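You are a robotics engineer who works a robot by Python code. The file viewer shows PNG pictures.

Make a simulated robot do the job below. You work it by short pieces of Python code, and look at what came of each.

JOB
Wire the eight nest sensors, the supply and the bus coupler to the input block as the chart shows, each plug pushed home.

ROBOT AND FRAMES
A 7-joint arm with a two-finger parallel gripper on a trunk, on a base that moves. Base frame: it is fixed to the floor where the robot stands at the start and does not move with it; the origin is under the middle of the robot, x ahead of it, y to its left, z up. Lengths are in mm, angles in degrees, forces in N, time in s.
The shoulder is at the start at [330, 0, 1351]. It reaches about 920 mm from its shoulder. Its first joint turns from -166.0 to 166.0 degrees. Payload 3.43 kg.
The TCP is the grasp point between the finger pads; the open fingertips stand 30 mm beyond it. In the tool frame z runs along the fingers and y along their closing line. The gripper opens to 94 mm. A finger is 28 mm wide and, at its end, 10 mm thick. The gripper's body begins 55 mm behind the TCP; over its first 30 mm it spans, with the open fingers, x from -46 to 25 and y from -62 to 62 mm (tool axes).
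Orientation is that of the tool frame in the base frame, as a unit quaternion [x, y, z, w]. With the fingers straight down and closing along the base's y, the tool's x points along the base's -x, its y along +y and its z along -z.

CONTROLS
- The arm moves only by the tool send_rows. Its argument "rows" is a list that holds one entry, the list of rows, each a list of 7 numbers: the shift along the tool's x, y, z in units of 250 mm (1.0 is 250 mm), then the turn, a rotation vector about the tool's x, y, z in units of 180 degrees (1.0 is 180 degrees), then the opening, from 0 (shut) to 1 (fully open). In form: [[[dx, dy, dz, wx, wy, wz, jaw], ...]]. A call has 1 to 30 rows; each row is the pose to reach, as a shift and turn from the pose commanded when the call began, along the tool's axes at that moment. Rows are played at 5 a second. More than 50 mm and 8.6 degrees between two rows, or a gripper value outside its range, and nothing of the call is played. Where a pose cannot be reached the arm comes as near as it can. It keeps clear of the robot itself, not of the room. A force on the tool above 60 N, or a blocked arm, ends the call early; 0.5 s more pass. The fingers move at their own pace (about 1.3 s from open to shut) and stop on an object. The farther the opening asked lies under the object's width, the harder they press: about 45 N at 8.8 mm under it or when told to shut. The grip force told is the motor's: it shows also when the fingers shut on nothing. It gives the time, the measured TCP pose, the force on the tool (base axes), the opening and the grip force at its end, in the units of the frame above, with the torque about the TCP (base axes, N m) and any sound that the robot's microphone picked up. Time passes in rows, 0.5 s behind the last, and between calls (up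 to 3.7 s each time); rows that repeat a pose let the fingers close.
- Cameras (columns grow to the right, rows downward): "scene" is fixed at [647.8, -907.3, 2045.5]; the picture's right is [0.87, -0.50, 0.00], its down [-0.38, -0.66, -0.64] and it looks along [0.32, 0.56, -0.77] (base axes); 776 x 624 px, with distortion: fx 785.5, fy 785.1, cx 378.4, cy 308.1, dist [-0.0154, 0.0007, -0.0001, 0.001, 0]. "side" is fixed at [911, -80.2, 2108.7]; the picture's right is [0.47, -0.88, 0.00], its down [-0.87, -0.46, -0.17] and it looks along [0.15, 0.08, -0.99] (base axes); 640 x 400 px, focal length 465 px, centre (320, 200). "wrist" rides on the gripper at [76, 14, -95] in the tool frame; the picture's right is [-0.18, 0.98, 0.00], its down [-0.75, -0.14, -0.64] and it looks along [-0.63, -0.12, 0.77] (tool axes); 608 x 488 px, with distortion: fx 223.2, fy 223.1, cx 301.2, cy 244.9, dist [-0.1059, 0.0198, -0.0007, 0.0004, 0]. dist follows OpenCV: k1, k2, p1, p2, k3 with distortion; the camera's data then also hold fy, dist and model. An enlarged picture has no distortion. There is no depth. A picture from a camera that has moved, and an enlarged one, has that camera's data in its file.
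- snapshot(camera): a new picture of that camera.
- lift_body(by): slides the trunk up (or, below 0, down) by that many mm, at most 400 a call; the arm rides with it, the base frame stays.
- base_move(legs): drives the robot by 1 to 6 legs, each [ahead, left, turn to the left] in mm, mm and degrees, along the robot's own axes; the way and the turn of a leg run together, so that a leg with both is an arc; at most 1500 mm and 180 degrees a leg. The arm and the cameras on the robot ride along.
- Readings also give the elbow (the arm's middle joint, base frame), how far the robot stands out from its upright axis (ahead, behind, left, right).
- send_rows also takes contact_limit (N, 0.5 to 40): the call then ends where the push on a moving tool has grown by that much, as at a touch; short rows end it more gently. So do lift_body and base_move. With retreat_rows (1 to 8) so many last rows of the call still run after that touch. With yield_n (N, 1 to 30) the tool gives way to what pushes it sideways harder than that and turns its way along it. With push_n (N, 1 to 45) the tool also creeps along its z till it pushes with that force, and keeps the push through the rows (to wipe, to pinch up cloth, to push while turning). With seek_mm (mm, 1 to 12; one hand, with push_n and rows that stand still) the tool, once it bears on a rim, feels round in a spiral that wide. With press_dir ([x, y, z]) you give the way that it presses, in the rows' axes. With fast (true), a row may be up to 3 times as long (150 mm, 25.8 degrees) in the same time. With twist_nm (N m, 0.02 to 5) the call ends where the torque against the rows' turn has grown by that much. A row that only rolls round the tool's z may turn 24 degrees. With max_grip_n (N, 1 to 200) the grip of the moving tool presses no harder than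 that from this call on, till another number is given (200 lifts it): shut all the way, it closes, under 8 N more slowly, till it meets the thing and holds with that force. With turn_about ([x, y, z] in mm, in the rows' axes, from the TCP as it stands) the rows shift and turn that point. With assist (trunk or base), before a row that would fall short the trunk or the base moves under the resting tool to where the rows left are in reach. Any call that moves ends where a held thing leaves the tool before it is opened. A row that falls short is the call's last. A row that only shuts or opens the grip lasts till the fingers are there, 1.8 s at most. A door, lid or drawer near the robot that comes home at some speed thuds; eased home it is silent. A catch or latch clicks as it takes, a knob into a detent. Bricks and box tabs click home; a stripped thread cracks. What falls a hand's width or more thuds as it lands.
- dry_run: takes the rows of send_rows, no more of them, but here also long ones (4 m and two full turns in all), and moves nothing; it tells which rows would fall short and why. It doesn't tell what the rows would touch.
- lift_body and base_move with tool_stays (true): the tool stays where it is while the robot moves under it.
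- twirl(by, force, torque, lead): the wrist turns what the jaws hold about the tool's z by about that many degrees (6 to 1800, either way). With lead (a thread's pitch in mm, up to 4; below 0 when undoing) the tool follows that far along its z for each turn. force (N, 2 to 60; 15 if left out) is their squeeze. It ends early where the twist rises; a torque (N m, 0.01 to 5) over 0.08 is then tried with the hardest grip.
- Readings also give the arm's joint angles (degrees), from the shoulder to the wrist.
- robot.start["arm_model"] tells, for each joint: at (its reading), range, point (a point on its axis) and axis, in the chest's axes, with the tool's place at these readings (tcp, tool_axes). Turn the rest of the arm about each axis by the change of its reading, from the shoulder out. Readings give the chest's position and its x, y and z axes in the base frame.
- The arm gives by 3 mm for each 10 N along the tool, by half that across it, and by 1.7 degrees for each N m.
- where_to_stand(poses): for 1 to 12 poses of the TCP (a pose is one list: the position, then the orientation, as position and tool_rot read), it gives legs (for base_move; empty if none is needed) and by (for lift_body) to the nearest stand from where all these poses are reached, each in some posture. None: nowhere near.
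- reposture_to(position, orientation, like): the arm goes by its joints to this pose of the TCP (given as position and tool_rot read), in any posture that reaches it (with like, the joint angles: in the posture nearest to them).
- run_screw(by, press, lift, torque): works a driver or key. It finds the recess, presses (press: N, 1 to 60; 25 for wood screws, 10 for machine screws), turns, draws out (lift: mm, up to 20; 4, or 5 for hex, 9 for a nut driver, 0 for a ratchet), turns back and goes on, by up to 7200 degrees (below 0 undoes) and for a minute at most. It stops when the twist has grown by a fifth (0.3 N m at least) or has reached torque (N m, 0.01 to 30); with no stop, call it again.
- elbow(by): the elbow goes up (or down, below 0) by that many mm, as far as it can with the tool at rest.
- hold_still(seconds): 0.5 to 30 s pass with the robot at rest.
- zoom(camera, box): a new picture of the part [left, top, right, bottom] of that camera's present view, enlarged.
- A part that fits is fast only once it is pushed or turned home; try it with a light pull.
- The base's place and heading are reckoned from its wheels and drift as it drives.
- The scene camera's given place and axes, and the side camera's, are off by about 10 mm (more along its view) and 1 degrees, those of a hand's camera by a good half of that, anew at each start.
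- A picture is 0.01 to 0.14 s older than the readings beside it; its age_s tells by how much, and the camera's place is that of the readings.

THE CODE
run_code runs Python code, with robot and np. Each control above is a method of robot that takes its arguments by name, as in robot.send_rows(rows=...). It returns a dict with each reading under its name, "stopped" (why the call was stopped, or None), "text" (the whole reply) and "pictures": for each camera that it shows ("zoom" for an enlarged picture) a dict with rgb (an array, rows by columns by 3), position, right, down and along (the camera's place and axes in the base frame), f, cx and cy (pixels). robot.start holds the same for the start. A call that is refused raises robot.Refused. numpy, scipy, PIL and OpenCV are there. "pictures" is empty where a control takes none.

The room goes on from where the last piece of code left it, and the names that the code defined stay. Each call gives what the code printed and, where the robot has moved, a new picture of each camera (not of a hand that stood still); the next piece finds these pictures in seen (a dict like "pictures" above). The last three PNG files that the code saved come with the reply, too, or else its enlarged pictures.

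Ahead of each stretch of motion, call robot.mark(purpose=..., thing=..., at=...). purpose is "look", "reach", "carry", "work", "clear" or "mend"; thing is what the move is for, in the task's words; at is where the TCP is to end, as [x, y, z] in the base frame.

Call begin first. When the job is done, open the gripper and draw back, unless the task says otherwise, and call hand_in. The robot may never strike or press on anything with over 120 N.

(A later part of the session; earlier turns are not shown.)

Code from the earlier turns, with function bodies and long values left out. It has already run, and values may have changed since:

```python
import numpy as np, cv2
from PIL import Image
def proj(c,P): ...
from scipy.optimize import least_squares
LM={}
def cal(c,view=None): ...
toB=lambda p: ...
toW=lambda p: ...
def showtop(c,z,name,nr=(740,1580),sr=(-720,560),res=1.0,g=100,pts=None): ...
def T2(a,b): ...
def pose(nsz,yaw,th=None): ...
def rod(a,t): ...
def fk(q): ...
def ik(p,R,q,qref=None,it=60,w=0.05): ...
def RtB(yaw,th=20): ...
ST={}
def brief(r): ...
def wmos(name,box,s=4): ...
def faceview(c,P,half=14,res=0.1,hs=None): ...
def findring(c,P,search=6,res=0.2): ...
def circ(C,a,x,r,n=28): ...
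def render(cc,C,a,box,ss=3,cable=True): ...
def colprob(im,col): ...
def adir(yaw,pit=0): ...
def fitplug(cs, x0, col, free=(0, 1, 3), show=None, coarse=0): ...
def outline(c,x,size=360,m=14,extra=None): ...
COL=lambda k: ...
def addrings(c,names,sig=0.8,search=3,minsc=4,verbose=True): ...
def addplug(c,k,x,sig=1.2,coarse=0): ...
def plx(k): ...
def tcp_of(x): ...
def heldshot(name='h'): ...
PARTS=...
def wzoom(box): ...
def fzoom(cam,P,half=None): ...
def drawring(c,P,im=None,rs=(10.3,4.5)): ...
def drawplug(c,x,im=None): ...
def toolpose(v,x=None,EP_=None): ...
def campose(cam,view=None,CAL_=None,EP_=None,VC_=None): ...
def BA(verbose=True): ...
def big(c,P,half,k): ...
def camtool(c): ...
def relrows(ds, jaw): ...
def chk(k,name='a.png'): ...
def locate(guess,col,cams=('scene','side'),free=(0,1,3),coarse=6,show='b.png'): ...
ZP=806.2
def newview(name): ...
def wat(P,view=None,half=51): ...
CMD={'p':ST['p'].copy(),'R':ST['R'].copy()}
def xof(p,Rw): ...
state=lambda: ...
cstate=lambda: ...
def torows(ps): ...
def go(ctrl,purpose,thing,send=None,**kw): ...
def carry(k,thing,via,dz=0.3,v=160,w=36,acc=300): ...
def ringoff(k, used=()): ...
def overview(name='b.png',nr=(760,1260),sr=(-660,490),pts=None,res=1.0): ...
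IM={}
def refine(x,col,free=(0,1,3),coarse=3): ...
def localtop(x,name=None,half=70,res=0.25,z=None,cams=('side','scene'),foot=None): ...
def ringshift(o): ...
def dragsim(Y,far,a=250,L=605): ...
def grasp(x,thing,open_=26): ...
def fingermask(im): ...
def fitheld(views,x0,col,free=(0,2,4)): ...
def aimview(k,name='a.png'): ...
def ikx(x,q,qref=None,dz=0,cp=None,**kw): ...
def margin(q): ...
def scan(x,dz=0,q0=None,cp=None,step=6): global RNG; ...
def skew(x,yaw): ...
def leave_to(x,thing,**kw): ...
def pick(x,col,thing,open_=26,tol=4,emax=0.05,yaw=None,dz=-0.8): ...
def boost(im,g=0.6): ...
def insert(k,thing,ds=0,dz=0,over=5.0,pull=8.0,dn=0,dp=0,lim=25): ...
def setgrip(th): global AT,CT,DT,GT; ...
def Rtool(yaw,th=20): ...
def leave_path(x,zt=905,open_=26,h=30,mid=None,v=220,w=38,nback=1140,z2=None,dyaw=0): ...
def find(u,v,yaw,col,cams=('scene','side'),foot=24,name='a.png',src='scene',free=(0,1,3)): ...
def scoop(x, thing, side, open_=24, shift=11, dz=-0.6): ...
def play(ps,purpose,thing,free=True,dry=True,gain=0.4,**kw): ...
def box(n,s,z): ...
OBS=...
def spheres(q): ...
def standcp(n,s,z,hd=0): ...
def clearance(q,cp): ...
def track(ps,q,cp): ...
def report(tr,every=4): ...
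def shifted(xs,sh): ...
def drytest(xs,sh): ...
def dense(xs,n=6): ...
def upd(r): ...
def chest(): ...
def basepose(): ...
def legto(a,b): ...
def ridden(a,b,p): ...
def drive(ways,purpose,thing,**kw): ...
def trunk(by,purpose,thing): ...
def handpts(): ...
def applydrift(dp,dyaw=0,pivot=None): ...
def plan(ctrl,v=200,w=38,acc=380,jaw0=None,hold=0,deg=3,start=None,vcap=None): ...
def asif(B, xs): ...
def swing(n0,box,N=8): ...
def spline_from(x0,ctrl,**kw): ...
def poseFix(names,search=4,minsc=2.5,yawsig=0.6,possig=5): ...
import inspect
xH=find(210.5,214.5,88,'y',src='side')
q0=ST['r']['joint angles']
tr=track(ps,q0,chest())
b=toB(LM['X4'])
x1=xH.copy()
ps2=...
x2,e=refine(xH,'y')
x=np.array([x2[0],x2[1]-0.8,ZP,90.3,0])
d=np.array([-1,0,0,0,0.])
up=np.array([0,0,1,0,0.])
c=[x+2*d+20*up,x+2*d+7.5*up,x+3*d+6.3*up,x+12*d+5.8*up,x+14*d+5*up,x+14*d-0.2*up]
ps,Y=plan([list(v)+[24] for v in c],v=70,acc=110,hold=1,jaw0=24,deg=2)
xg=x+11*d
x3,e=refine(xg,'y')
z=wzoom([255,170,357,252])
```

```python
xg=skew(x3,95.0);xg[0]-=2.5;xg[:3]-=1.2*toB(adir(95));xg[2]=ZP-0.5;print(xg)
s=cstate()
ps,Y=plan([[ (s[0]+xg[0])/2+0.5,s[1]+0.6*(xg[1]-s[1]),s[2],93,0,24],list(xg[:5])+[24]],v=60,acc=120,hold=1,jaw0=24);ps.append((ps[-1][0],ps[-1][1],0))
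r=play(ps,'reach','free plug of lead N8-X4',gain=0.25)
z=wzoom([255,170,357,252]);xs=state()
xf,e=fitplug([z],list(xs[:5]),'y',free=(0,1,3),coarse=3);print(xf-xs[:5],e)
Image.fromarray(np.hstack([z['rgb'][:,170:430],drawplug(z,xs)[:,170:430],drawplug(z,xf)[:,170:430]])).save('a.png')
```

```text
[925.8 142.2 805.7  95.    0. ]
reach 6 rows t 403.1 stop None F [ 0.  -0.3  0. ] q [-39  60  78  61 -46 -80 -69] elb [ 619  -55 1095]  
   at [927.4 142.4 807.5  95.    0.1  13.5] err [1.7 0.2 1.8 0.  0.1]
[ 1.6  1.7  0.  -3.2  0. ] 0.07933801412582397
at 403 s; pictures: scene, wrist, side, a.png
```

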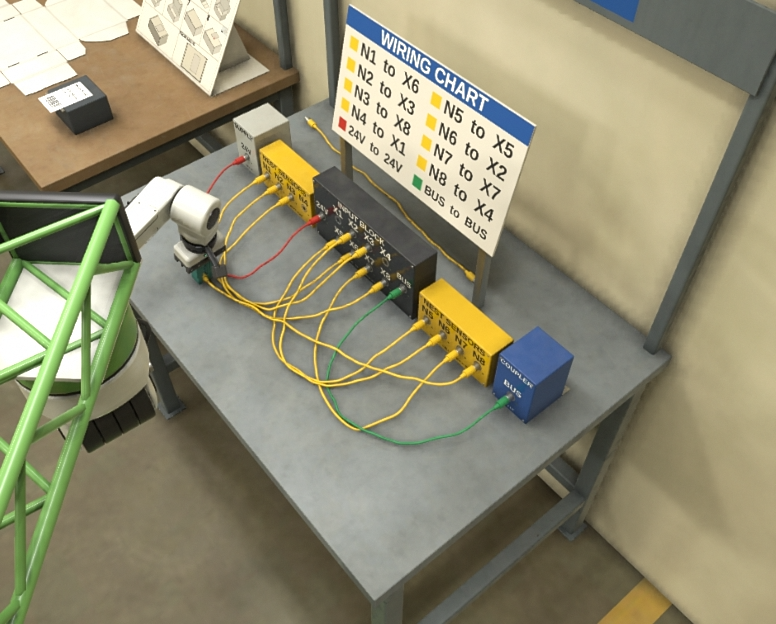

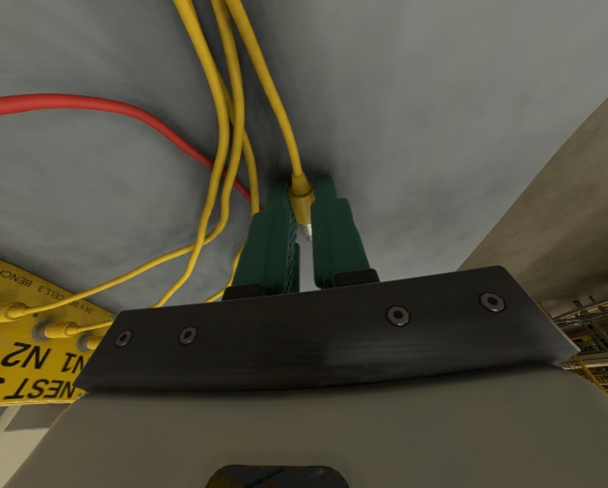

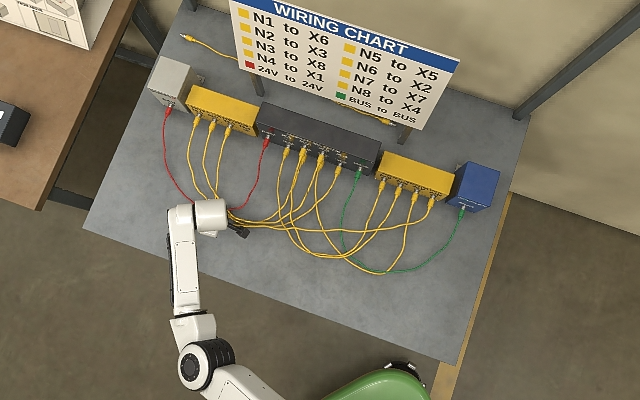

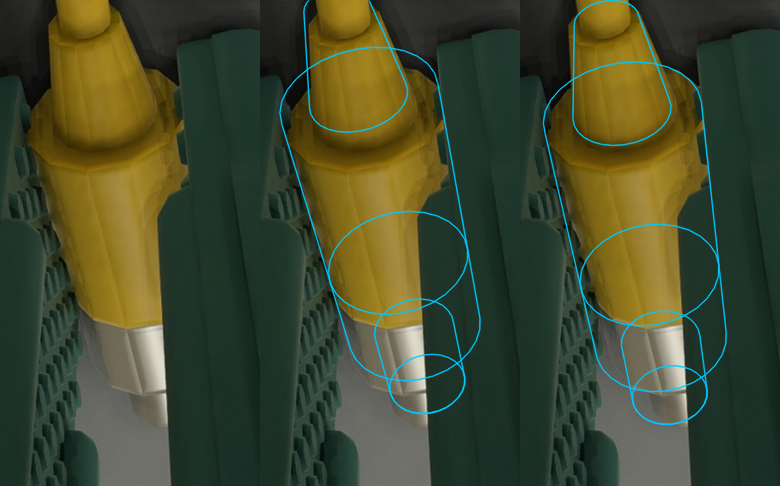

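```python
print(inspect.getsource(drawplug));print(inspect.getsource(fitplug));
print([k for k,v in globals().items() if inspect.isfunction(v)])
Image.fromarray(cv2.resize(z['rgb'][:,170:430],None,fx=2,fy=2,interpolation=cv2.INTER_CUBIC)).save('a.png')
cb=big(fzoom('scene',toW(xs[:3])),toW(xs[:3])-20*adir(xs[3]),122,2);Image.fromarray(np.hstack([cb['rgb'],drawplug(cb,xs)])).save('b.png')
```

```text
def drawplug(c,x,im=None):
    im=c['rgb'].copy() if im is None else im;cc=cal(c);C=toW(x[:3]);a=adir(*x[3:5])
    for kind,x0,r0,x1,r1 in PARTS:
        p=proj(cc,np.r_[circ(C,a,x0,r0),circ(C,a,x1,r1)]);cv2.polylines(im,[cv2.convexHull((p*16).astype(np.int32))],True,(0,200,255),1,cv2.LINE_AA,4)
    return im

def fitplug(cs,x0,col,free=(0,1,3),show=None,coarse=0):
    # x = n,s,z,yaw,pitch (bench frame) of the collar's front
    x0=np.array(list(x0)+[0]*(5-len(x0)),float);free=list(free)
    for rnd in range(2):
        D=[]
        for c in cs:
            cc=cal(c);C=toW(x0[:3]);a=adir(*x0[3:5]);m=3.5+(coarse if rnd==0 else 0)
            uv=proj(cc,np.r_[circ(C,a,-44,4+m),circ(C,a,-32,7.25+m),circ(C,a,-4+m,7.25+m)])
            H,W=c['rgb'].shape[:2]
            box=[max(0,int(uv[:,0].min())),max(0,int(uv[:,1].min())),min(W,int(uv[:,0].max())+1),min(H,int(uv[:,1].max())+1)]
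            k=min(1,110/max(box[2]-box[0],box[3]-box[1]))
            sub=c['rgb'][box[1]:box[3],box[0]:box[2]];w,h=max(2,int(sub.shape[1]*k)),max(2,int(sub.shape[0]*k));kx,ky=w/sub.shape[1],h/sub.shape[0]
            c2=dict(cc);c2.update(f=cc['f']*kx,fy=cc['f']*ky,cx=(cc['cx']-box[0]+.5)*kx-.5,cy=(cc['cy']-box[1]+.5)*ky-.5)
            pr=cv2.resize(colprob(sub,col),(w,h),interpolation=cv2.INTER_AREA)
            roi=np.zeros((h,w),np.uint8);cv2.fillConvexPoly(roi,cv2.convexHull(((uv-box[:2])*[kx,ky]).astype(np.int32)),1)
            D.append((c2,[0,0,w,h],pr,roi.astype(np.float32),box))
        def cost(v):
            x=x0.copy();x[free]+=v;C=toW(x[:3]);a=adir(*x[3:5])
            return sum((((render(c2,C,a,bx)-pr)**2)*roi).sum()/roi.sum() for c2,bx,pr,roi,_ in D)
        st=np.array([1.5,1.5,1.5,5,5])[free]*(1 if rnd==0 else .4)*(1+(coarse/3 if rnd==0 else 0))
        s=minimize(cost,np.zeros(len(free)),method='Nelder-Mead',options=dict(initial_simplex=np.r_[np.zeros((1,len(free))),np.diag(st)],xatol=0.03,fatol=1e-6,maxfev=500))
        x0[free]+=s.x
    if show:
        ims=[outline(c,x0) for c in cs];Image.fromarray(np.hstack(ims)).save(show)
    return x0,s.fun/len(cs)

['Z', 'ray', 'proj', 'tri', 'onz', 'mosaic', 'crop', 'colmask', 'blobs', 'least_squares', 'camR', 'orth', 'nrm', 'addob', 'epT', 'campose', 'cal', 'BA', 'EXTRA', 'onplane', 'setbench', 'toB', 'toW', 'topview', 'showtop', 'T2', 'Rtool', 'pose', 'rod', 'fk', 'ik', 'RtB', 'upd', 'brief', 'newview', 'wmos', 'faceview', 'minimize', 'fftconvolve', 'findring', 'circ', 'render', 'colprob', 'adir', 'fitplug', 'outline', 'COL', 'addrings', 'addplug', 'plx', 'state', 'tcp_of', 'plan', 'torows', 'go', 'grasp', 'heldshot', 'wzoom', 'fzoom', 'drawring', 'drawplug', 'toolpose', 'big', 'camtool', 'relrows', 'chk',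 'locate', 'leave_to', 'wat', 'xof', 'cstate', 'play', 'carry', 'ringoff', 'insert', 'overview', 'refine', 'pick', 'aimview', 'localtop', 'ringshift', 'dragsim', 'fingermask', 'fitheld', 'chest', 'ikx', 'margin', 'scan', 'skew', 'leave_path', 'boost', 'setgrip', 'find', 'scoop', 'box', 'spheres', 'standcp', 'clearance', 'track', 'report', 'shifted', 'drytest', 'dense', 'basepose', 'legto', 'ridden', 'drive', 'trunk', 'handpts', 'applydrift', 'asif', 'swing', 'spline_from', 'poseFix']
at 403 s; pictures: a.png, b.png
```

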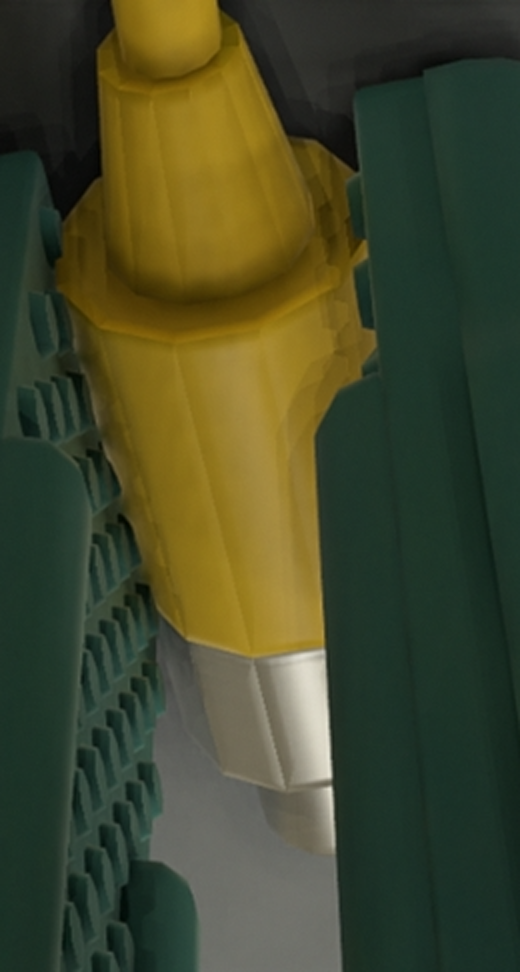

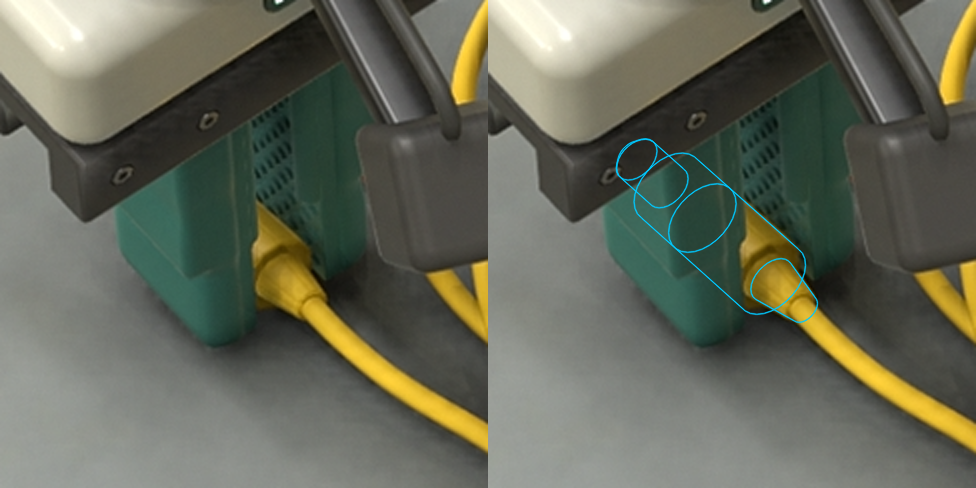

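```python
print(PARTS)
def heldrows(z,obs,xs=None,fix=None):
    # obs: {(axial position, radius): lowest image row of that rim}
    xs=state() if xs is None else xs;cc=cal(z)
    def mk(v):
        x=np.array(xs[:5],float);x[:3]+=v[0]*toB(adir(xs[3],xs[4]))+[0,0,v[1]];x[4]+=v[2];return x
    def res(v):
        x=mk(v);C=toW(x[:3]);a=adir(*x[3:5])
        r=[(proj(cc,circ(C,a,*k))[:,1].max()-row)/1.5 for k,row in obs.items()]
        return np.r_[r,v[2]/(3 if fix is None else .01),v[1]/3]
    s=least_squares(res,np.zeros(3));sd=np.sqrt(np.diag(np.linalg.inv(s.jac.T@s.jac)))
    print('axial, up, pitch',np.round(s.x,2).tolist(),'+-',np.round(sd,2).tolist(),'res',np.round(s.fun,1));return mk(s.x),s.x
```

```text
[('c', -41.2, 2.75, -31.4, 4.5), ('c', -31.4, 7.25, -10.5, 7.25), ('m', -10.5, 7.25, 0, 7.25), ('m', 0, 4.35, 9.5, 4.35), ('m', 9.5, 4.35, 11, 3)]
at 403 s; pictures: none, as the robot has not moved
```

```python
obs={(-41.2,2.75):46,(-31.4,4.5):150,(-31.4,7.25):170.5,(-10.5,7.25):328.5,(0,7.25):394.5,(9.5,4.35):427.5}
xa,va=heldrows(z,obs);xb,vb=heldrows(z,obs,fix=0);print(xa,xb)
Image.fromarray(np.hstack([drawplug(z,xa)[:,170:430],drawplug(cb,xa)[:486]])).save('a.png')
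```

```text
axial, up, pitch [2.66, -0.09, 0.94] +- [1.21, 0.93, 0.82] res [ 0.  -0.1  0.   0.2 -0.  -0.1  0.3 -0. ]
axial, up, pitch [1.34, 0.88, 0.0] +- [0.39, 0.4, 0.01] res [-0.5 -0.   0.6  0.5 -0.  -0.8  0.   0.3]
[925.9 144.9 806.1  95.    1. ] [926.1 143.6 807.   95.    0. ]
at 403 s; pictures: a.png
```

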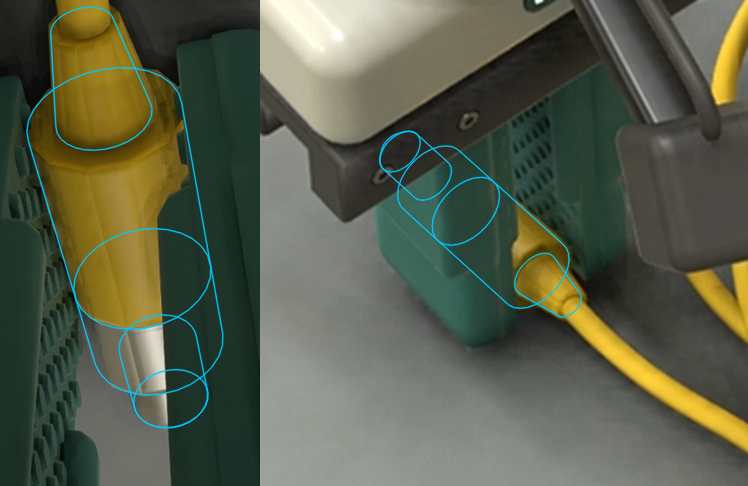

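```python
b=toB(LM['X4']);s=cstate()
r=go([[s[0],s[1]-3,862,92,0,0],[935,65,905,68,0,0],[1000,-110,920,22,0,0],[1100,b[1],b[2]+4,2,0,0],[b[0]-48,b[1],b[2],0,0,0],[b[0]-23,b[1],b[2]-0.2,0,-0.5,0]],'carry','plug of lead N8-X4 to socket X4',jaw0=0,v=160,w=34,acc=270,hold=1)
t=aimview('X4')
```

```text
carry 23 rows t 407.8 stop None F [ 0.2 -0.2 -0.4] q [-12  70  82  69 -66 -78  -8] elb [ 776  -93 1147]  
   at [1176.5 -165.3  905.3    0.2   -0.5   13.5] err [0.6 0.8 1.3 0.2 0. ]
rings [('X1', 14.2, array([-1.2, -0.6]))] shift [ 0.3 -0.8 -0.8]
at 408 s; pictures: scene, wrist, side, a.png
```

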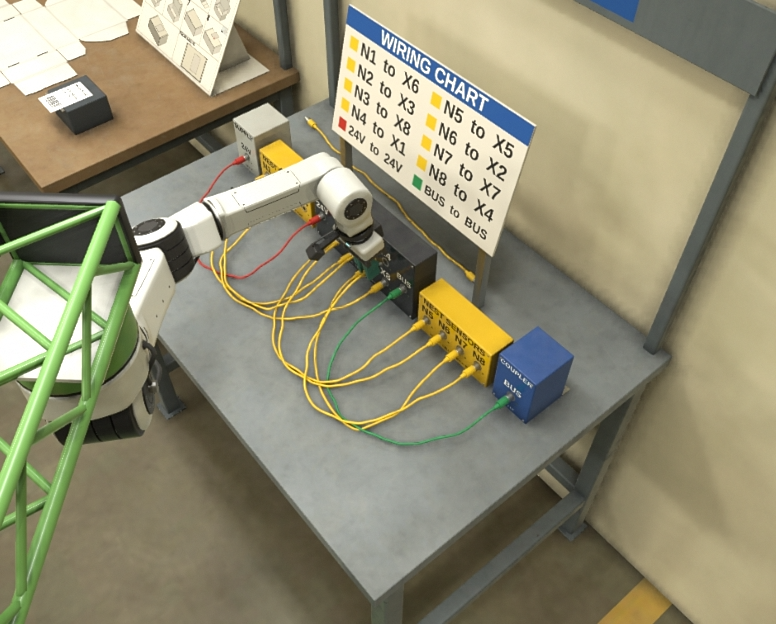

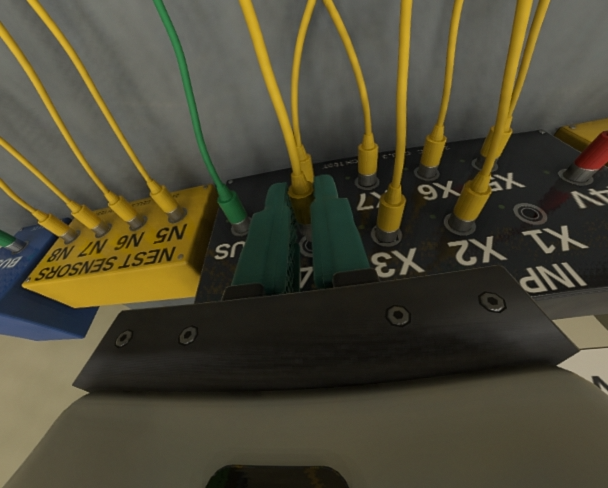

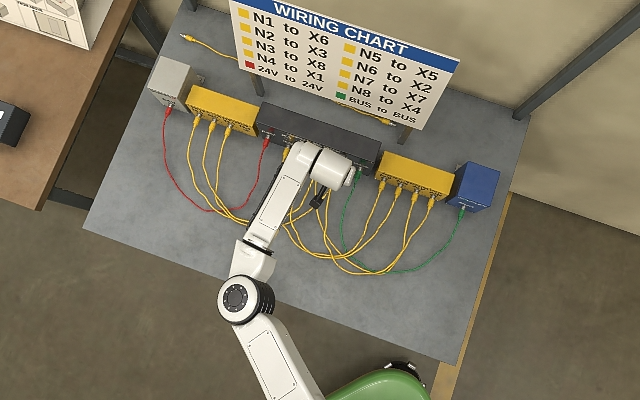

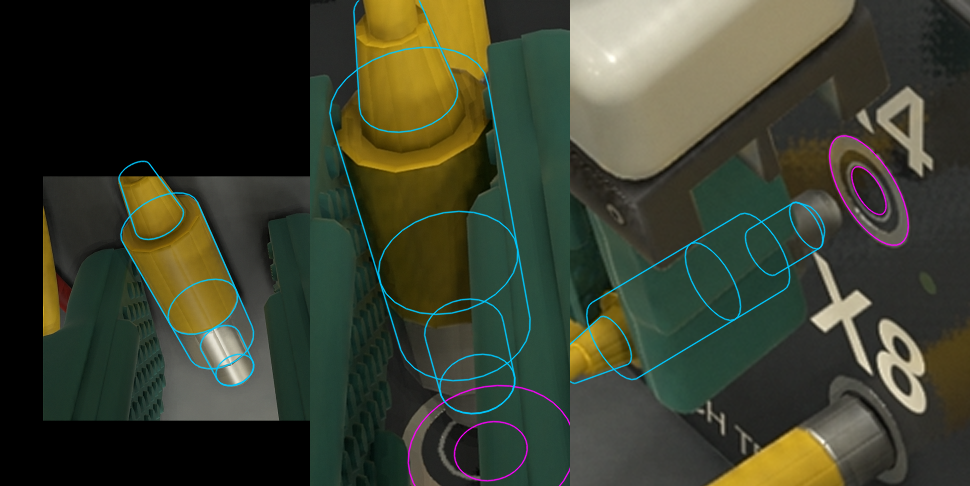

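```python
fx=poseFix(['X1','X2','X3','X6','X7','BBUS','N5','N6'])
xs=state();z=wzoom([255,170,357,252]);cb=big(fzoom('scene',LM['X4']),LM['X4']-20*adir(0),122,2)
xs2=xs.copy();xs2[:3]+=fx[:3]
outs=[]
for da,du in((2,0.3),(3.5,-0.5)):
    y=xs2.copy();y[0]+=da;y[2]+=du;outs.append(drawplug(cb,y,drawring(cb,LM['X4']))[100:400,160:460])
outs.append(cb['rgb'][100:400,160:460])
Image.fromarray(cv2.resize(np.hstack(outs),None,fx=1.4,fy=1.4,interpolation=cv2.INTER_CUBIC)).save('a.png');print(xs,xs2)
```

```text
X1 14.3 [-1.2 -0.6]; X2 7.7 [-0.9 -0.8]; X3 7.7 [-0.7 -0.9]; X6 7.9 [-0.9 -0.8]; X7 8.9 [-0.8 -1.2]; BBUS 5.1 [-1.4 -1.4]; N5 4.2 [-1.9 -1.6]; N6 4.5 [-2.6 -1.8]; 
hand is off by [0.45, 0.85, 0.65, 0.19] +- [0.12, 0.15, 0.13, 0.06] res [ 0.6 -0.  -0.2  0.2 -0.8  0.2  0.1 -0.1 -0.3  0.5  0.1  0.2 -0.1 -0.4  0.4 -0.4]
[1176.2 -165.7  904.5    0.1   -0.5   13.5] [1176.6 -164.9  905.1    0.1   -0.5   13.5]
at 408 s; pictures: a.png
```

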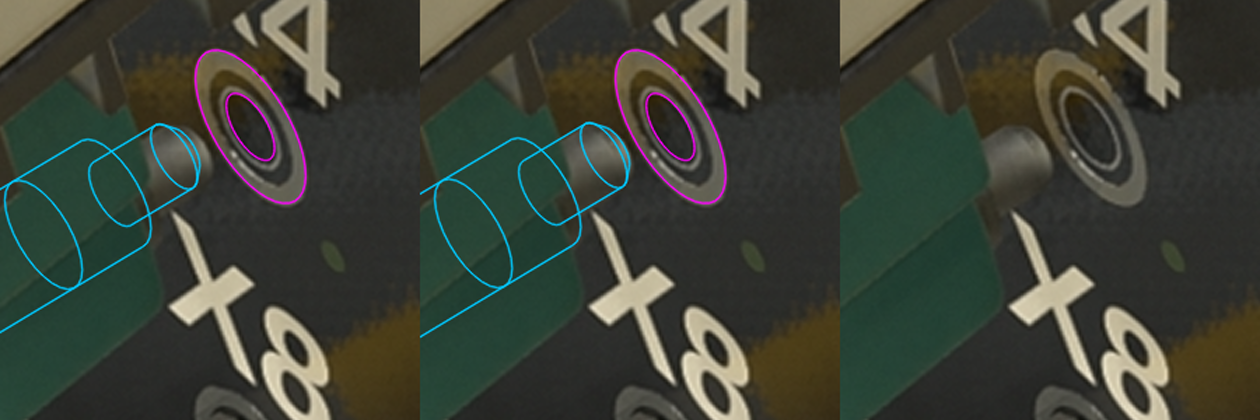

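```python
applydrift(toW([fx[0],fx[1],0]),fx[3])
ok=insert('X4','plug of lead N8-X4 into socket X4',dn=-3.4,dz=-0.2,dp=-0.5);print(ok)
a,b_=chk('X4')
```

```text
work 11 rows t 410.2 stop None F [-13.3   2.    2.3] q [ -8  71  81  62 -68 -77  -6] elb [ 797 -105 1157] {'heard': 'snap'} 
   at [1195.8 -165.1  904.2    0.6   -1.5   13.5] err [-4.7  0.9  0.3  0.3 -0.5]
work 5 rows t 411.6 stop None F [ 8.7  4.9 -1. ] q [ -9  70  81  64 -67 -76  -7] elb [ 795 -102 1153]  
   at [1195.1 -164.9  904.1    0.7   -0.4   13.5] err [2.6 1.1 0.2 0.4 0.6]
   gave 0.7 short of face 0.4
True
at 412 s; pictures: scene, wrist, side, a.png
```

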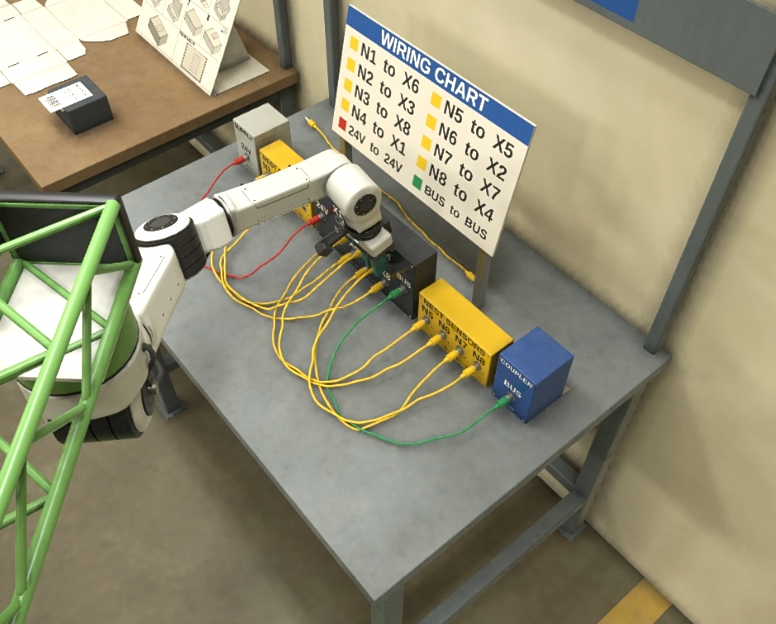

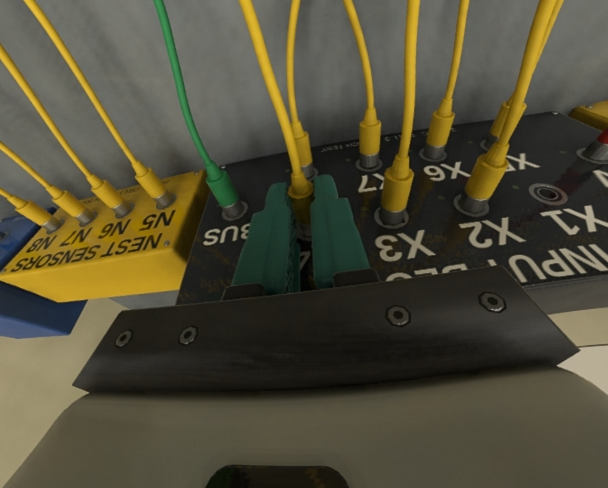

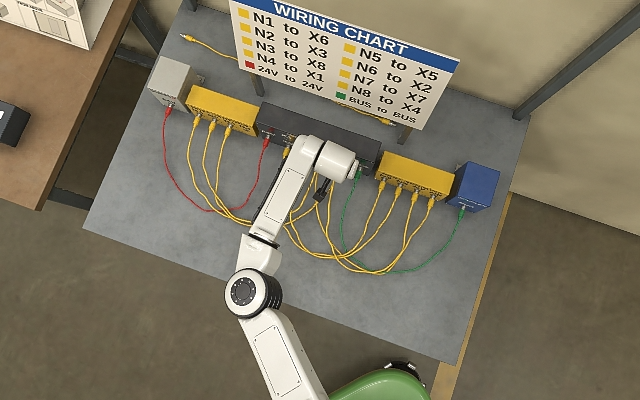

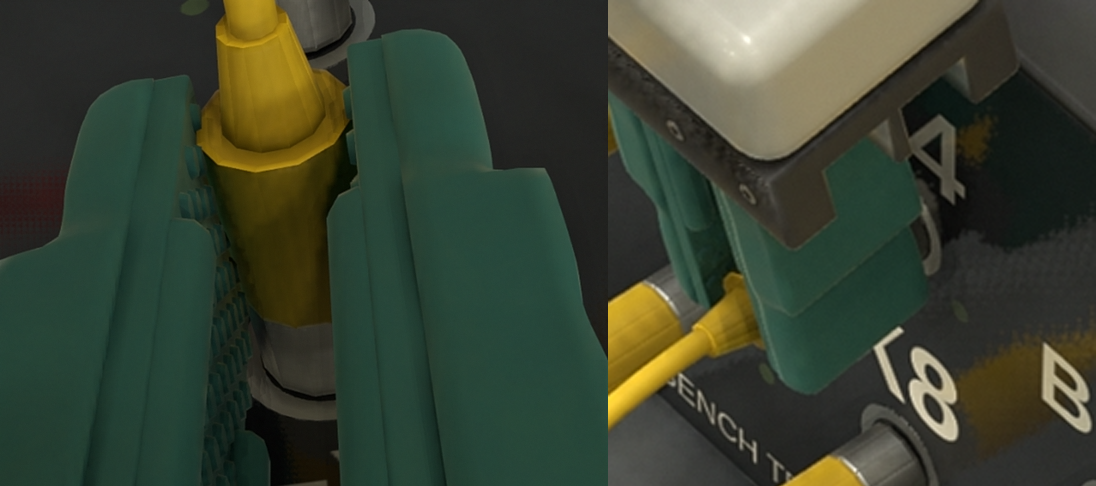

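```python
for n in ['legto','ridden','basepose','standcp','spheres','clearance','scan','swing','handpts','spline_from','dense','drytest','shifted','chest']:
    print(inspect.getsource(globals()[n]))
print(OBS);print(basepose(),toB(chest()[0]),plx('G_L'));print(ST['r']['text'])
```

```text
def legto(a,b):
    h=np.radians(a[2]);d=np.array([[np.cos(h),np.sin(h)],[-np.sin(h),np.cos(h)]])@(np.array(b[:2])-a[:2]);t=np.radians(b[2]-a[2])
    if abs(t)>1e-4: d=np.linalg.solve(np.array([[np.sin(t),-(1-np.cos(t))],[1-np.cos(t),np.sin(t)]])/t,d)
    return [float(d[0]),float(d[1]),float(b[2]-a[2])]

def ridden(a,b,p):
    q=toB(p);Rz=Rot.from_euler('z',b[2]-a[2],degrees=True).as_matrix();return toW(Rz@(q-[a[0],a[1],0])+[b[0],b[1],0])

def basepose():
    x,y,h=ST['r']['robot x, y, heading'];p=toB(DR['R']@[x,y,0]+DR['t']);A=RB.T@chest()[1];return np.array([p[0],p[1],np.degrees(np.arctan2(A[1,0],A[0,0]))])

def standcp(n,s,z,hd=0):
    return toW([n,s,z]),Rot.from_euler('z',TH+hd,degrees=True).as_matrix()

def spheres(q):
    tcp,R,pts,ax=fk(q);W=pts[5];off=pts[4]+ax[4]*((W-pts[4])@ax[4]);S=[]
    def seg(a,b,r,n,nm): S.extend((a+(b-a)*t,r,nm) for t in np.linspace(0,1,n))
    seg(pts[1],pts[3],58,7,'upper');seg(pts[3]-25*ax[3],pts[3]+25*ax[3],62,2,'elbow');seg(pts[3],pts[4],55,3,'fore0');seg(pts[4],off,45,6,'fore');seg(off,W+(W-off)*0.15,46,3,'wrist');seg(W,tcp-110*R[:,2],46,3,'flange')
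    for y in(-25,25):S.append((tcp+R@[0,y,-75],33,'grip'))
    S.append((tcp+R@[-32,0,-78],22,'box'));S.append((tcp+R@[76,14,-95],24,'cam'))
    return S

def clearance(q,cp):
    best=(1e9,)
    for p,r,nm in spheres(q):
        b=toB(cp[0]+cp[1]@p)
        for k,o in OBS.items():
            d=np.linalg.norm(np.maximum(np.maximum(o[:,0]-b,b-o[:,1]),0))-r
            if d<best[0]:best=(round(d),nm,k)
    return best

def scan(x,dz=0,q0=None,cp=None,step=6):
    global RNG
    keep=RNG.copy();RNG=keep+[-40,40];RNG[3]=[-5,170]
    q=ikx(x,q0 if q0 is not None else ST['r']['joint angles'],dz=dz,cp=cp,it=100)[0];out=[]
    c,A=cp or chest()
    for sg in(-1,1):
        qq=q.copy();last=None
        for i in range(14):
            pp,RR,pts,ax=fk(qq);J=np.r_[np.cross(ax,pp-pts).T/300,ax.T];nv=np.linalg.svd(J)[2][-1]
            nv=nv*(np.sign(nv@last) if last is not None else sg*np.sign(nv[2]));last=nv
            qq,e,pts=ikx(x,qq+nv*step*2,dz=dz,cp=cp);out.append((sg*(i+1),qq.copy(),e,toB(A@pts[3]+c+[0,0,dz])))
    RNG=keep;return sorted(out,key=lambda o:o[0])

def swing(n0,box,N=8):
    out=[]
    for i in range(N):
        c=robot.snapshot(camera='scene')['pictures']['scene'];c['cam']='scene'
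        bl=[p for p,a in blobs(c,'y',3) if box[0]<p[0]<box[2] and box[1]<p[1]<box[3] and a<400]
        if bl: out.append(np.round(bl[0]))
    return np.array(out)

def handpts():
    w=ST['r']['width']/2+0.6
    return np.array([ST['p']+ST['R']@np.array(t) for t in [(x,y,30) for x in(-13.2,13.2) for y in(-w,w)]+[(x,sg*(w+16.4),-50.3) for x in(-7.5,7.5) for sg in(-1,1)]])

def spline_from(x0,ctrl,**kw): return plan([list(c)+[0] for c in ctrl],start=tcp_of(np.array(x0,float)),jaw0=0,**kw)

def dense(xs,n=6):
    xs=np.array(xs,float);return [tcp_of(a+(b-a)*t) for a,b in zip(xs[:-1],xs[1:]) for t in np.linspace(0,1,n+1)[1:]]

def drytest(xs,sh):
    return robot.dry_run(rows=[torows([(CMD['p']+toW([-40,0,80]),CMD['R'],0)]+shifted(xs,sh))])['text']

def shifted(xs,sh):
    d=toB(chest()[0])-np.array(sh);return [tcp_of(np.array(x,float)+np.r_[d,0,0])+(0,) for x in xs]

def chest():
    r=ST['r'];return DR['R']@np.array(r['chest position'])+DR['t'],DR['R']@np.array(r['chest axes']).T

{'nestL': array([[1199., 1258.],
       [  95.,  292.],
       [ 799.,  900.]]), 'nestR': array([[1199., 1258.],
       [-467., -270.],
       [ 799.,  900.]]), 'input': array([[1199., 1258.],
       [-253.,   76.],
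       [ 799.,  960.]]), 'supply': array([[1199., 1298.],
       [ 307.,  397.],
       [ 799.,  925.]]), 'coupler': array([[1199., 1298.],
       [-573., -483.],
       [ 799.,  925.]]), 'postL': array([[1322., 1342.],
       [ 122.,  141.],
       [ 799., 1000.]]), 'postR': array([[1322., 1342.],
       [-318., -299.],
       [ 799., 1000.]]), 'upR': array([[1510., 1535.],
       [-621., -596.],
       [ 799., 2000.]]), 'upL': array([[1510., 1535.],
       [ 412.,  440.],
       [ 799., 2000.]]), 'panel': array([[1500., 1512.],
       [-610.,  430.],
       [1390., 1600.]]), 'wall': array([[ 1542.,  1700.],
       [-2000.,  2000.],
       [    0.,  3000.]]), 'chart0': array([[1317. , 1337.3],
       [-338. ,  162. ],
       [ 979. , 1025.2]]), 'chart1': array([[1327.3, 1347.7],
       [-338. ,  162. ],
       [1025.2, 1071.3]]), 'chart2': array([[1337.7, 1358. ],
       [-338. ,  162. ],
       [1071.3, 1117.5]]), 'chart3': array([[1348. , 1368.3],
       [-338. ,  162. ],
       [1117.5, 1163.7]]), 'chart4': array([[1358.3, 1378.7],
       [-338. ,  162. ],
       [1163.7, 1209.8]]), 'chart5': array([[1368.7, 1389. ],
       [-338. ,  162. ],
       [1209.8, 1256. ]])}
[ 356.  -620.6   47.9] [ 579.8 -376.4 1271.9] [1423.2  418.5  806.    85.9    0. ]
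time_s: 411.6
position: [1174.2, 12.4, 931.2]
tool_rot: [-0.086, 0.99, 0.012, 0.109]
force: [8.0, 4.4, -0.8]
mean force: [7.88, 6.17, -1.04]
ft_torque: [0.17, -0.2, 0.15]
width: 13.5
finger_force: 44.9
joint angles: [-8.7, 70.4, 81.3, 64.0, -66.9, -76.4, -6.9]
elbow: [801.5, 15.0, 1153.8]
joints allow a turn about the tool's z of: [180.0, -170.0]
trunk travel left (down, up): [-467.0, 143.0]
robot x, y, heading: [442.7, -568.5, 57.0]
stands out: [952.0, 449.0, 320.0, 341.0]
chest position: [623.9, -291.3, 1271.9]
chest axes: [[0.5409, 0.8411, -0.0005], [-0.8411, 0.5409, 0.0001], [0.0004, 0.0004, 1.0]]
at 412 s; pictures: none, as the robot has not moved
```

```python
def basepath(a,b,n=20):
    leg=legto(a,b);out=[]
    for f in np.linspace(0,1,n+1):
        t=np.radians(leg[2]*f);d=np.array(leg[:2])*f
        if abs(t)>1e-5: d=np.array([[np.sin(t),-(1-np.cos(t))],[1-np.cos(t),np.sin(t)]])/t@d
        h=np.radians(a[2]);out.append(np.r_[a[:2]+np.array([[np.cos(h),-np.sin(h)],[np.sin(h),np.cos(h)]])@d,a[2]+leg[2]*f])
    return np.array(out)
def legclear(B):
    h=np.radians(B[2]);R=np.array([[np.cos(h),np.sin(h)],[-np.sin(h),np.cos(h)]]);m=1e9
    for n in(800,870):
        for s in(400,450,-630,-575):
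            q=R@(np.array([n,s])-B[:2]);m=min(m,np.linalg.norm(np.maximum([max(q[0]-240,-449-q[0]),abs(q[1])-300],0)))
    return round(m)
def cpof(B,z=1272):
    h=np.radians(B[2]);return standcp(B[0]+330*np.cos(h),B[1]+330*np.sin(h),z,B[2])
def rideX(a,b,x):
    x=np.array(x,float);x[:3]=toB(ridden(a,b,toW(x[:3])));x[3]+=b[2]-a[2];return x
A=basepose();Lst=np.array([550,-43,20.]);G=plx('G_L')
xr=rideX(Lst,A,[1372,412,990,86,0]);print(xr, toB(cpof(A)[0]))
s=cstate()
psA,Y=plan([[s[0]-5,s[1],s[2]+22,s[3],s[4],27],[1135,s[1],985,0,0,27],[1010,-40,995,45,0,26],list(xr)+[26]],v=220,w=40,jaw0=27);psA=[(CMD['p'],CMD['R'],27)]+psA
print(len(psA),robot.dry_run(rows=[torows(psA)])['text']);tr=track(psA,ST['r']['joint angles'],chest());report(tr);q1=tr[-1][0]
for B in basepath(A,Lst,10): print(np.round(B),legclear(B),np.round(rideX(A,B,xr)),clearance(q1,cpof(B)))
psB,Y=spline_from([1372,412,990,86,0],[[G[0]-5,G[1],920,86,0],[G[0],G[1],860,86,0],list(G)],v=150);tr2=track(psB,q1,cpof(Lst));report(tr2,2)
```

```text
[869.1 166.4 990.  113.9   0. ] [ 577.1 -375.6 1272. ]
21 every row is in reach
   0 [ -9  70  81  64 -67 -77  -7] m 38 e 0.0 (31, 'grip', 'input')
   4 [-21  74  81  83 -68 -85 -21] m 30 e 0.0 (120, 'grip', 'input')
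   8 [-35  74  80  94 -65 -92 -46] m 23 e 0.0 (189, 'grip', 'input')
   12 [-43  73  78  92 -61 -97 -65] m 18 e 0.0 (229, 'grip', 'input')
   16 [ -46   74   75   81  -58 -100  -80] m 15 e 0.0 (266, 'grip', 'input')
   20 [ -46   74   73   73  -57 -100  -86] m 15 e 0.0 (291, 'grip', 'input')
   min margin 15 max e 0.0 min clear (31, 'grip', 'input')
[ 356. -621.   48.] 62 [869. 166. 990. 114.   0.] (293, 'grip', 'input')
[ 362. -559.   45.] 61 [913. 202. 990. 111.   0.] (265, 'grip', 'input')
[ 372. -499.   42.] 51 [959. 235. 990. 108.   0.] (234, 'cam', 'input')
[ 384. -438.   40.] 70 [1007.  266.  990.  106.    0.] (208, 'cam', 'input')
[ 399. -379.   37.] 97 [1055.  294.  990.  103.    0.] (172, 'grip', 'supply')
[ 418. -320.   34.] 125 [1106.  320.  990.  100.    0.] (145, 'grip', 'supply')
[ 439. -262.   31.] 155 [1157.  344.  990.   97.    0.] (132, 'grip', 'supply')
[ 462. -205.   28.] 186 [1209.  365.  990.   94.    0.] (128, 'cam', 'chart1')
[ 489. -150.   26.] 218 [1263.  383.  990.   92.    0.] (106, 'cam', 'chart1')
[518. -96.  23.] 217 [1317.  399.  990.   89.    0.] (100, 'cam', 'chart1')
[550. -43.  20.] 150 [1372.  412.  990.   86.    0.] (92, 'grip', 'upL')
   0 [-45  74  73  71 -56 -99 -86] m 16 e 0.0 (87, 'grip', 'upL')
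   2 [-41  72  74  63 -54 -93 -83] m 22 e 0.0 (63, 'grip', 'upL')
   4 [-36  69  75  53 -51 -86 -80] m 29 e 0.0 (47, 'grip', 'upL')
   6 [-33  66  75  44 -49 -79 -78] m 36 e 0.0 (42, 'grip', 'upL')
   8 [-31  64  74  40 -49 -77 -76] m 38 e 0.0 (41, 'grip', 'upL')
   min margin 16 max e 0.0 min clear (41, 'grip', 'upL')
at 412 s; pictures: scene, wrist, side
```

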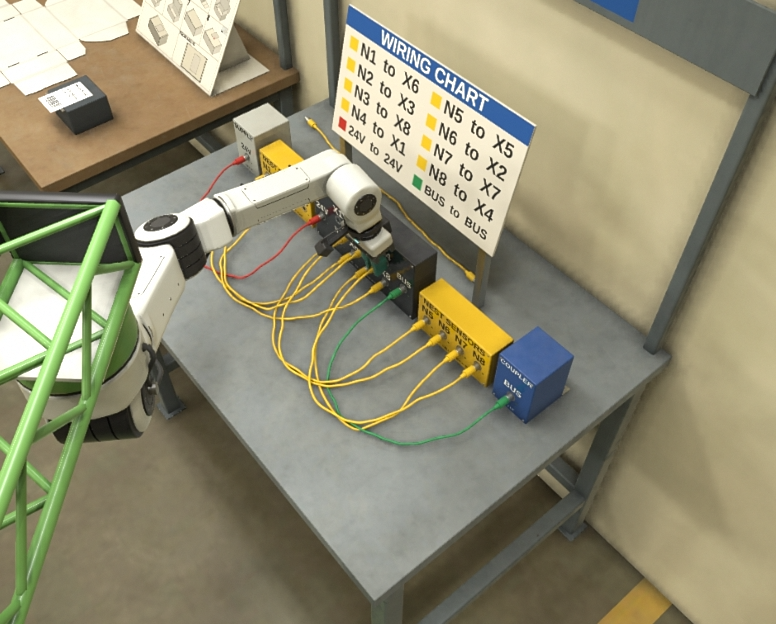

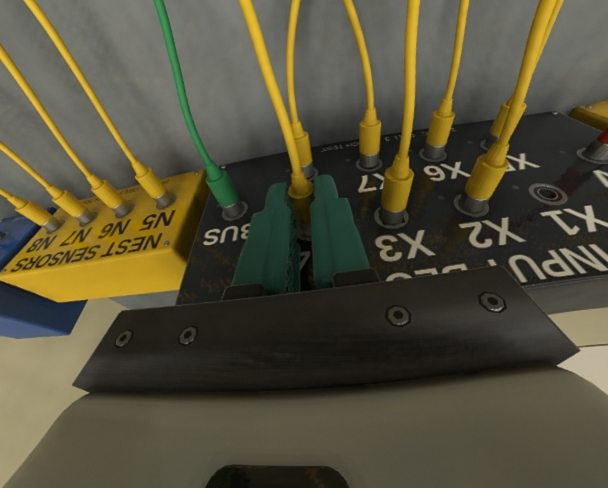

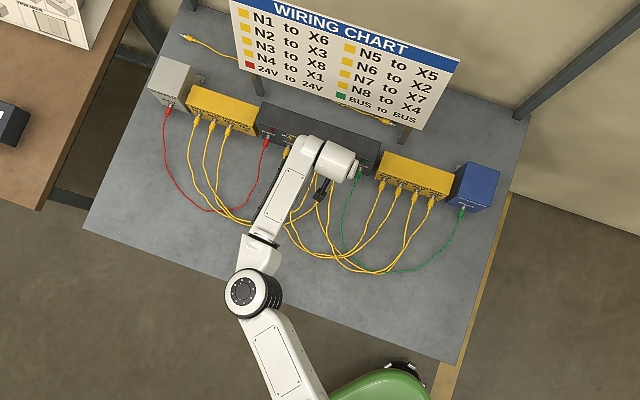

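```python
qG=tr2[-1][0]
for yf,pf in((86,66),(50,64),(25,62)):
    print('--- final yaw',yf)
    c1=[[1420,418,880,86,0],[1412,420,1050,86-(86-yf)*.15,22],[1402,425,1280,86-(86-yf)*.7,52],[1398,430,1420,yf,pf-3]]
    p1,Y1=spline_from(list(G),c1,v=170);t1=track(p1,qG,cpof(Lst));print(len(p1));report(t1,6)
    p2,Y2=spline_from(c1[-1],[[1396,410,1500,yf,pf],[1392,400,1665,yf,pf]],v=100);t2=track(p2,t1[-1][0],cpof(Lst));report(t2,8)
    T2s=np.array([307,-232,40.]);xt=rideX(Lst,T2s,Y2[-1][:5]);print('after drive',xt)
    p3,Y3=spline_from(xt,[[900,400,1620,(xt[3]+25)/2,pf-3],[870,345,1500,25,pf-6]],v=100);t3=track(p3,t2[-1][0],cpof(T2s));report(t3,8)
    p4,Y4=spline_from(Y3[-1][:5],[[880,250,1440,20,52],[930,100,1270,12,38],[1030,10,1050,5,14],[1110,-10,920,0,0],[1145,-10,904,0,0]],v=150);t4=track(p4,t3[-1][0],cpof(T2s));print(len(p4));report(t4,5)
```

```text
--- final yaw 86
21
   0 [-32  65  74  42 -49 -78 -77] m 37 e 0.0 (42, 'grip', 'upL')
   6 [-39  78  79  70 -46 -98 -91] m 17 e 0.0 (64, 'grip', 'upL')
   12 [ -37   97   81   81  -40 -112  -94] m 3 e 0.0 (36, 'wrist', 'chart5')
   18 [ -36  115   83   79  -36 -115  -85] m 0 e 0.0 (51, 'grip', 'panel')
   20 [ -36  116   83   78  -35 -114  -84] m 1 e 0.0 (52, 'grip', 'panel')
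   min margin 0 max e 0.1 min clear (29, 'wrist', 'chart5')
   0 [ -36  117   83   78  -35 -114  -83] m 1 e 0.0 (52, 'grip', 'panel')
   8 [ -29  124   71   62  -24 -114  -62] m 0 e 0.5 (56, 'grip', 'panel')
   13 [ -19  124   56   48   -3 -111  -45] m 0 e 0.9 (80, 'grip', 'panel')
   min margin 0 max e 1.9 min clear (52, 'grip', 'panel')
after drive [ 946.7  472.3 1665.   106.    66. ]
   0 [ -22  123   55   53   -5 -112  -45] m 1 e 0.0 (453, 'wrist', 'panel')
   8 [ -47  102   26  102  -40 -110  -37] m 5 e 0.0 (590, 'grip', 'chart5')
   15 [ -51   81   14  113  -66 -101  -19] m 14 e 0.0 (616, 'grip', 'chart5')
   min margin 0 max e 0.0 min clear (453, 'wrist', 'panel')
29
   0 [ -50   81   14  114  -67 -101  -20] m 14 e 0.0 (614, 'grip', 'chart5')
   5 [ -45   80   19  129  -73 -110  -36] m 5 e 0.0 (563, 'grip', 'chart5')
   10 [ -36   76   32  139  -71 -114  -50] m 1 e 0.0 (496, 'grip', 'input')
   15 [ -28   68   52  139  -60 -114  -53] m 1 e 0.0 (383, 'grip', 'input')
   20 [ -22   60   67  124  -51 -107  -46] m 8 e 0.0 (255, 'grip', 'input')
   25 [-11  57  72  97 -49 -96 -34] m 19 e 0.0 (109, 'box', 'input')
   28 [ -6  58  71  85 -49 -92 -29] m 23 e 0.0 (62, 'box', 'input')
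   min margin 0 max e 0.0 min clear (62, 'box', 'input')
--- final yaw 50
22
   0 [-32  65  74  42 -49 -78 -77] m 37 e 0.0 (42, 'grip', 'upL')
   6 [-41  78  79  72 -46 -96 -87] m 19 e 0.0 (69, 'grip', 'upL')
   12 [ -47   94   79   94  -41 -101  -85] m 14 e 0.0 (50, 'wrist', 'chart5')
   18 [-57 107  69 102 -41 -90 -73] m 17 e 0.0 (111, 'grip', 'panel')
   21 [-59 109  66 101 -42 -86 -69] m 15 e 0.0 (119, 'grip', 'panel')
   min margin 14 max e 0.0 min clear (39, 'wrist', 'chart5')
   0 [-59 109  65 101 -43 -86 -69] m 15 e 0.0 (119, 'grip', 'panel')
   8 [-54 121  56  83 -50 -87 -56] m 3 e 0.0 (123, 'grip', 'panel')
   13 [-47 124  49  69 -46 -90 -44] m 0 e 0.1 (140, 'grip', 'panel')
   min margin 0 max e 0.1 min clear (119, 'grip', 'panel')
after drive [ 946.7  472.3 1665.    70.    64. ]
   0 [-48 123  48  71 -47 -90 -44] m 1 e 0.0 (543, 'grip', 'panel')
   8 [-64 102  31 101 -70 -86 -34] m 22 e 0.0 (616, 'grip', 'chart5')
   13 [-66  90  29 111 -79 -84 -25] m 31 e 0.0 (617, 'grip', 'chart5')
   min margin 1 max e 0.0 min clear (543, 'grip', 'panel')
29
   0 [-66  90  29 112 -79 -84 -26] m 31 e 0.0 (615, 'grip', 'chart5')
   5 [-63  90  34 128 -82 -88 -41] m 19 e 0.0 (563, 'grip', 'chart5')
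   10 [-53  92  47 139 -79 -90 -57] m 8 e 0.0 (495, 'grip', 'input')
   15 [-37  89  67 138 -69 -91 -66] m 9 e 0.0 (382, 'grip', 'input')
   20 [-25  82  83 123 -63 -86 -61] m 24 e 0.0 (255, 'grip', 'input')
   25 [-12  75  91  95 -65 -80 -45] m 35 e 0.0 (109, 'box', 'input')
   28 [ -6  73  91  83 -65 -77 -39] m 38 e 0.0 (62, 'box', 'input')
   min margin 7 max e 0.0 min clear (62, 'box', 'input')
--- final yaw 25
22
   0 [-32  65  75  42 -49 -78 -77] m 37 e 0.0 (42, 'grip', 'upL')
   6 [-42  78  79  75 -47 -95 -85] m 20 e 0.0 (74, 'grip', 'upL')
   12 [-53  93  77 100 -43 -92 -76] m 23 e 0.0 (84, 'wrist', 'chart5')
   18 [-67  99  63 103 -53 -67 -52] m 25 e 0.0 (146, 'grip', 'panel')
   21 [-69 100  59  99 -60 -62 -42] m 24 e 0.0 (155, 'grip', 'panel')
   min margin 19 max e 0.0 min clear (42, 'grip', 'upL')
   0 [-69 100  59  99 -60 -62 -42] m 24 e 0.0 (155, 'grip', 'panel')
   8 [-64 113  50  82 -71 -67 -33] m 11 e 0.0 (159, 'grip', 'panel')
   13 [-59 121  47  68 -75 -70 -25] m 3 e 0.0 (175, 'grip', 'panel')
   min margin 3 max e 0.0 min clear (155, 'grip', 'panel')
after drive [ 946.7  472.3 1665.    45.    62. ]
   0 [-60 120  47  69 -76 -70 -25] m 4 e 0.0 (587, 'grip', 'panel')
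   8 [-73 105  39 100 -86 -73 -27] m 19 e 0.0 (626, 'grip', 'chart5')
   12 [-76  98  38 109 -88 -72 -26] m 26 e 0.0 (618, 'grip', 'chart5')
   min margin 4 max e 0.0 min clear (587, 'grip', 'panel')
29
   0 [-76  98  38 110 -88 -72 -27] m 26 e 0.0 (616, 'grip', 'chart5')
   5 [-74  99  42 128 -88 -73 -43] m 19 e 0.0 (563, 'grip', 'chart5')
   10 [-62 104  53 139 -82 -74 -61] m 8 e 0.0 (495, 'grip', 'input')
   15 [-41 105  75 138 -73 -75 -73] m 9 e 0.0 (382, 'grip', 'input')
   20 [-24  97  93 122 -69 -72 -68] m 25 e 0.0 (255, 'grip', 'input')
   25 [-10  86 102  94 -74 -68 -49] m 38 e 0.0 (109, 'box', 'input')
   28 [ -5  83 103  83 -76 -67 -42] m 41 e 0.0 (62, 'box', 'input')
   min margin 7 max e 0.0 min clear (62, 'box', 'input')
at 412 s; pictures: none, as the robot has not moved
```

```python
r=play(psA,'reach','plug of lead N4-X1 behind the supply')
if not r['stopped']:
    q1=np.array(r['joint angles']);print([clearance(q1,cpof(B,toB(chest()[0])[2])) for B in basepath(basepose(),Lst,5)])
    z=robot.zoom(camera='scene',box=[300,180,540,430])['pictures']['zoom'];Image.fromarray(z['rgb']).save('a.png')
    r=drive([Lst],'reach','plug of lead N4-X1 behind the supply');print(r['text'])
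```

```text
reach 21 rows t 417.0 stop None F [-0.8  0.4  0.1] q [ -46   74   73   73  -56 -100  -86] elb [ 575  -19 1180]  
   at [869.2 166.3 989.2 113.7  -0.1  26.5] err [ 0.  -0.1 -0.8 -0.2 -0.1]
[(292, 'grip', 'input'), (234, 'cam', 'input'), (172, 'grip', 'supply'), (133, 'grip', 'supply'), (105, 'cam', 'chart1'), (92, 'grip', 'upL')]
drive [[489. 374. -28.]] None None t 422.0 base [561.6 -37.9  18.9] hand [1392.8  401.7  990.5   84.6   -0.    26.5]
time_s: 422.0
position: [1301.3, 584.1, 1016.8]
tool_rot: [0.726, -0.678, -0.082, -0.078]
force: [0.0, 0.1, 0.5]
ft_torque: [0.03, -0.02, 0.0]
width: 26.5
finger_force: 0.1
joint angles: [-46.0, 74.3, 72.9, 72.9, -56.4, -100.3, -85.7]
elbow: [975.4, 529.6, 1179.5]
trunk travel left (down, up): [-466.0, 144.0]
robot x, y, heading: [551.1, 39.8, 28.2]
stands out: [967.0, 450.0, 314.0, 320.0]
chest position: [843.3, 195.7, 1270.6]
chest axes: [[0.8812, 0.4728, -0.0002], [-0.4728, 0.8812, -0.0001], [0.0001, 0.0002, 1.0]]
at 422 s; pictures: scene, wrist, side, a.png
```

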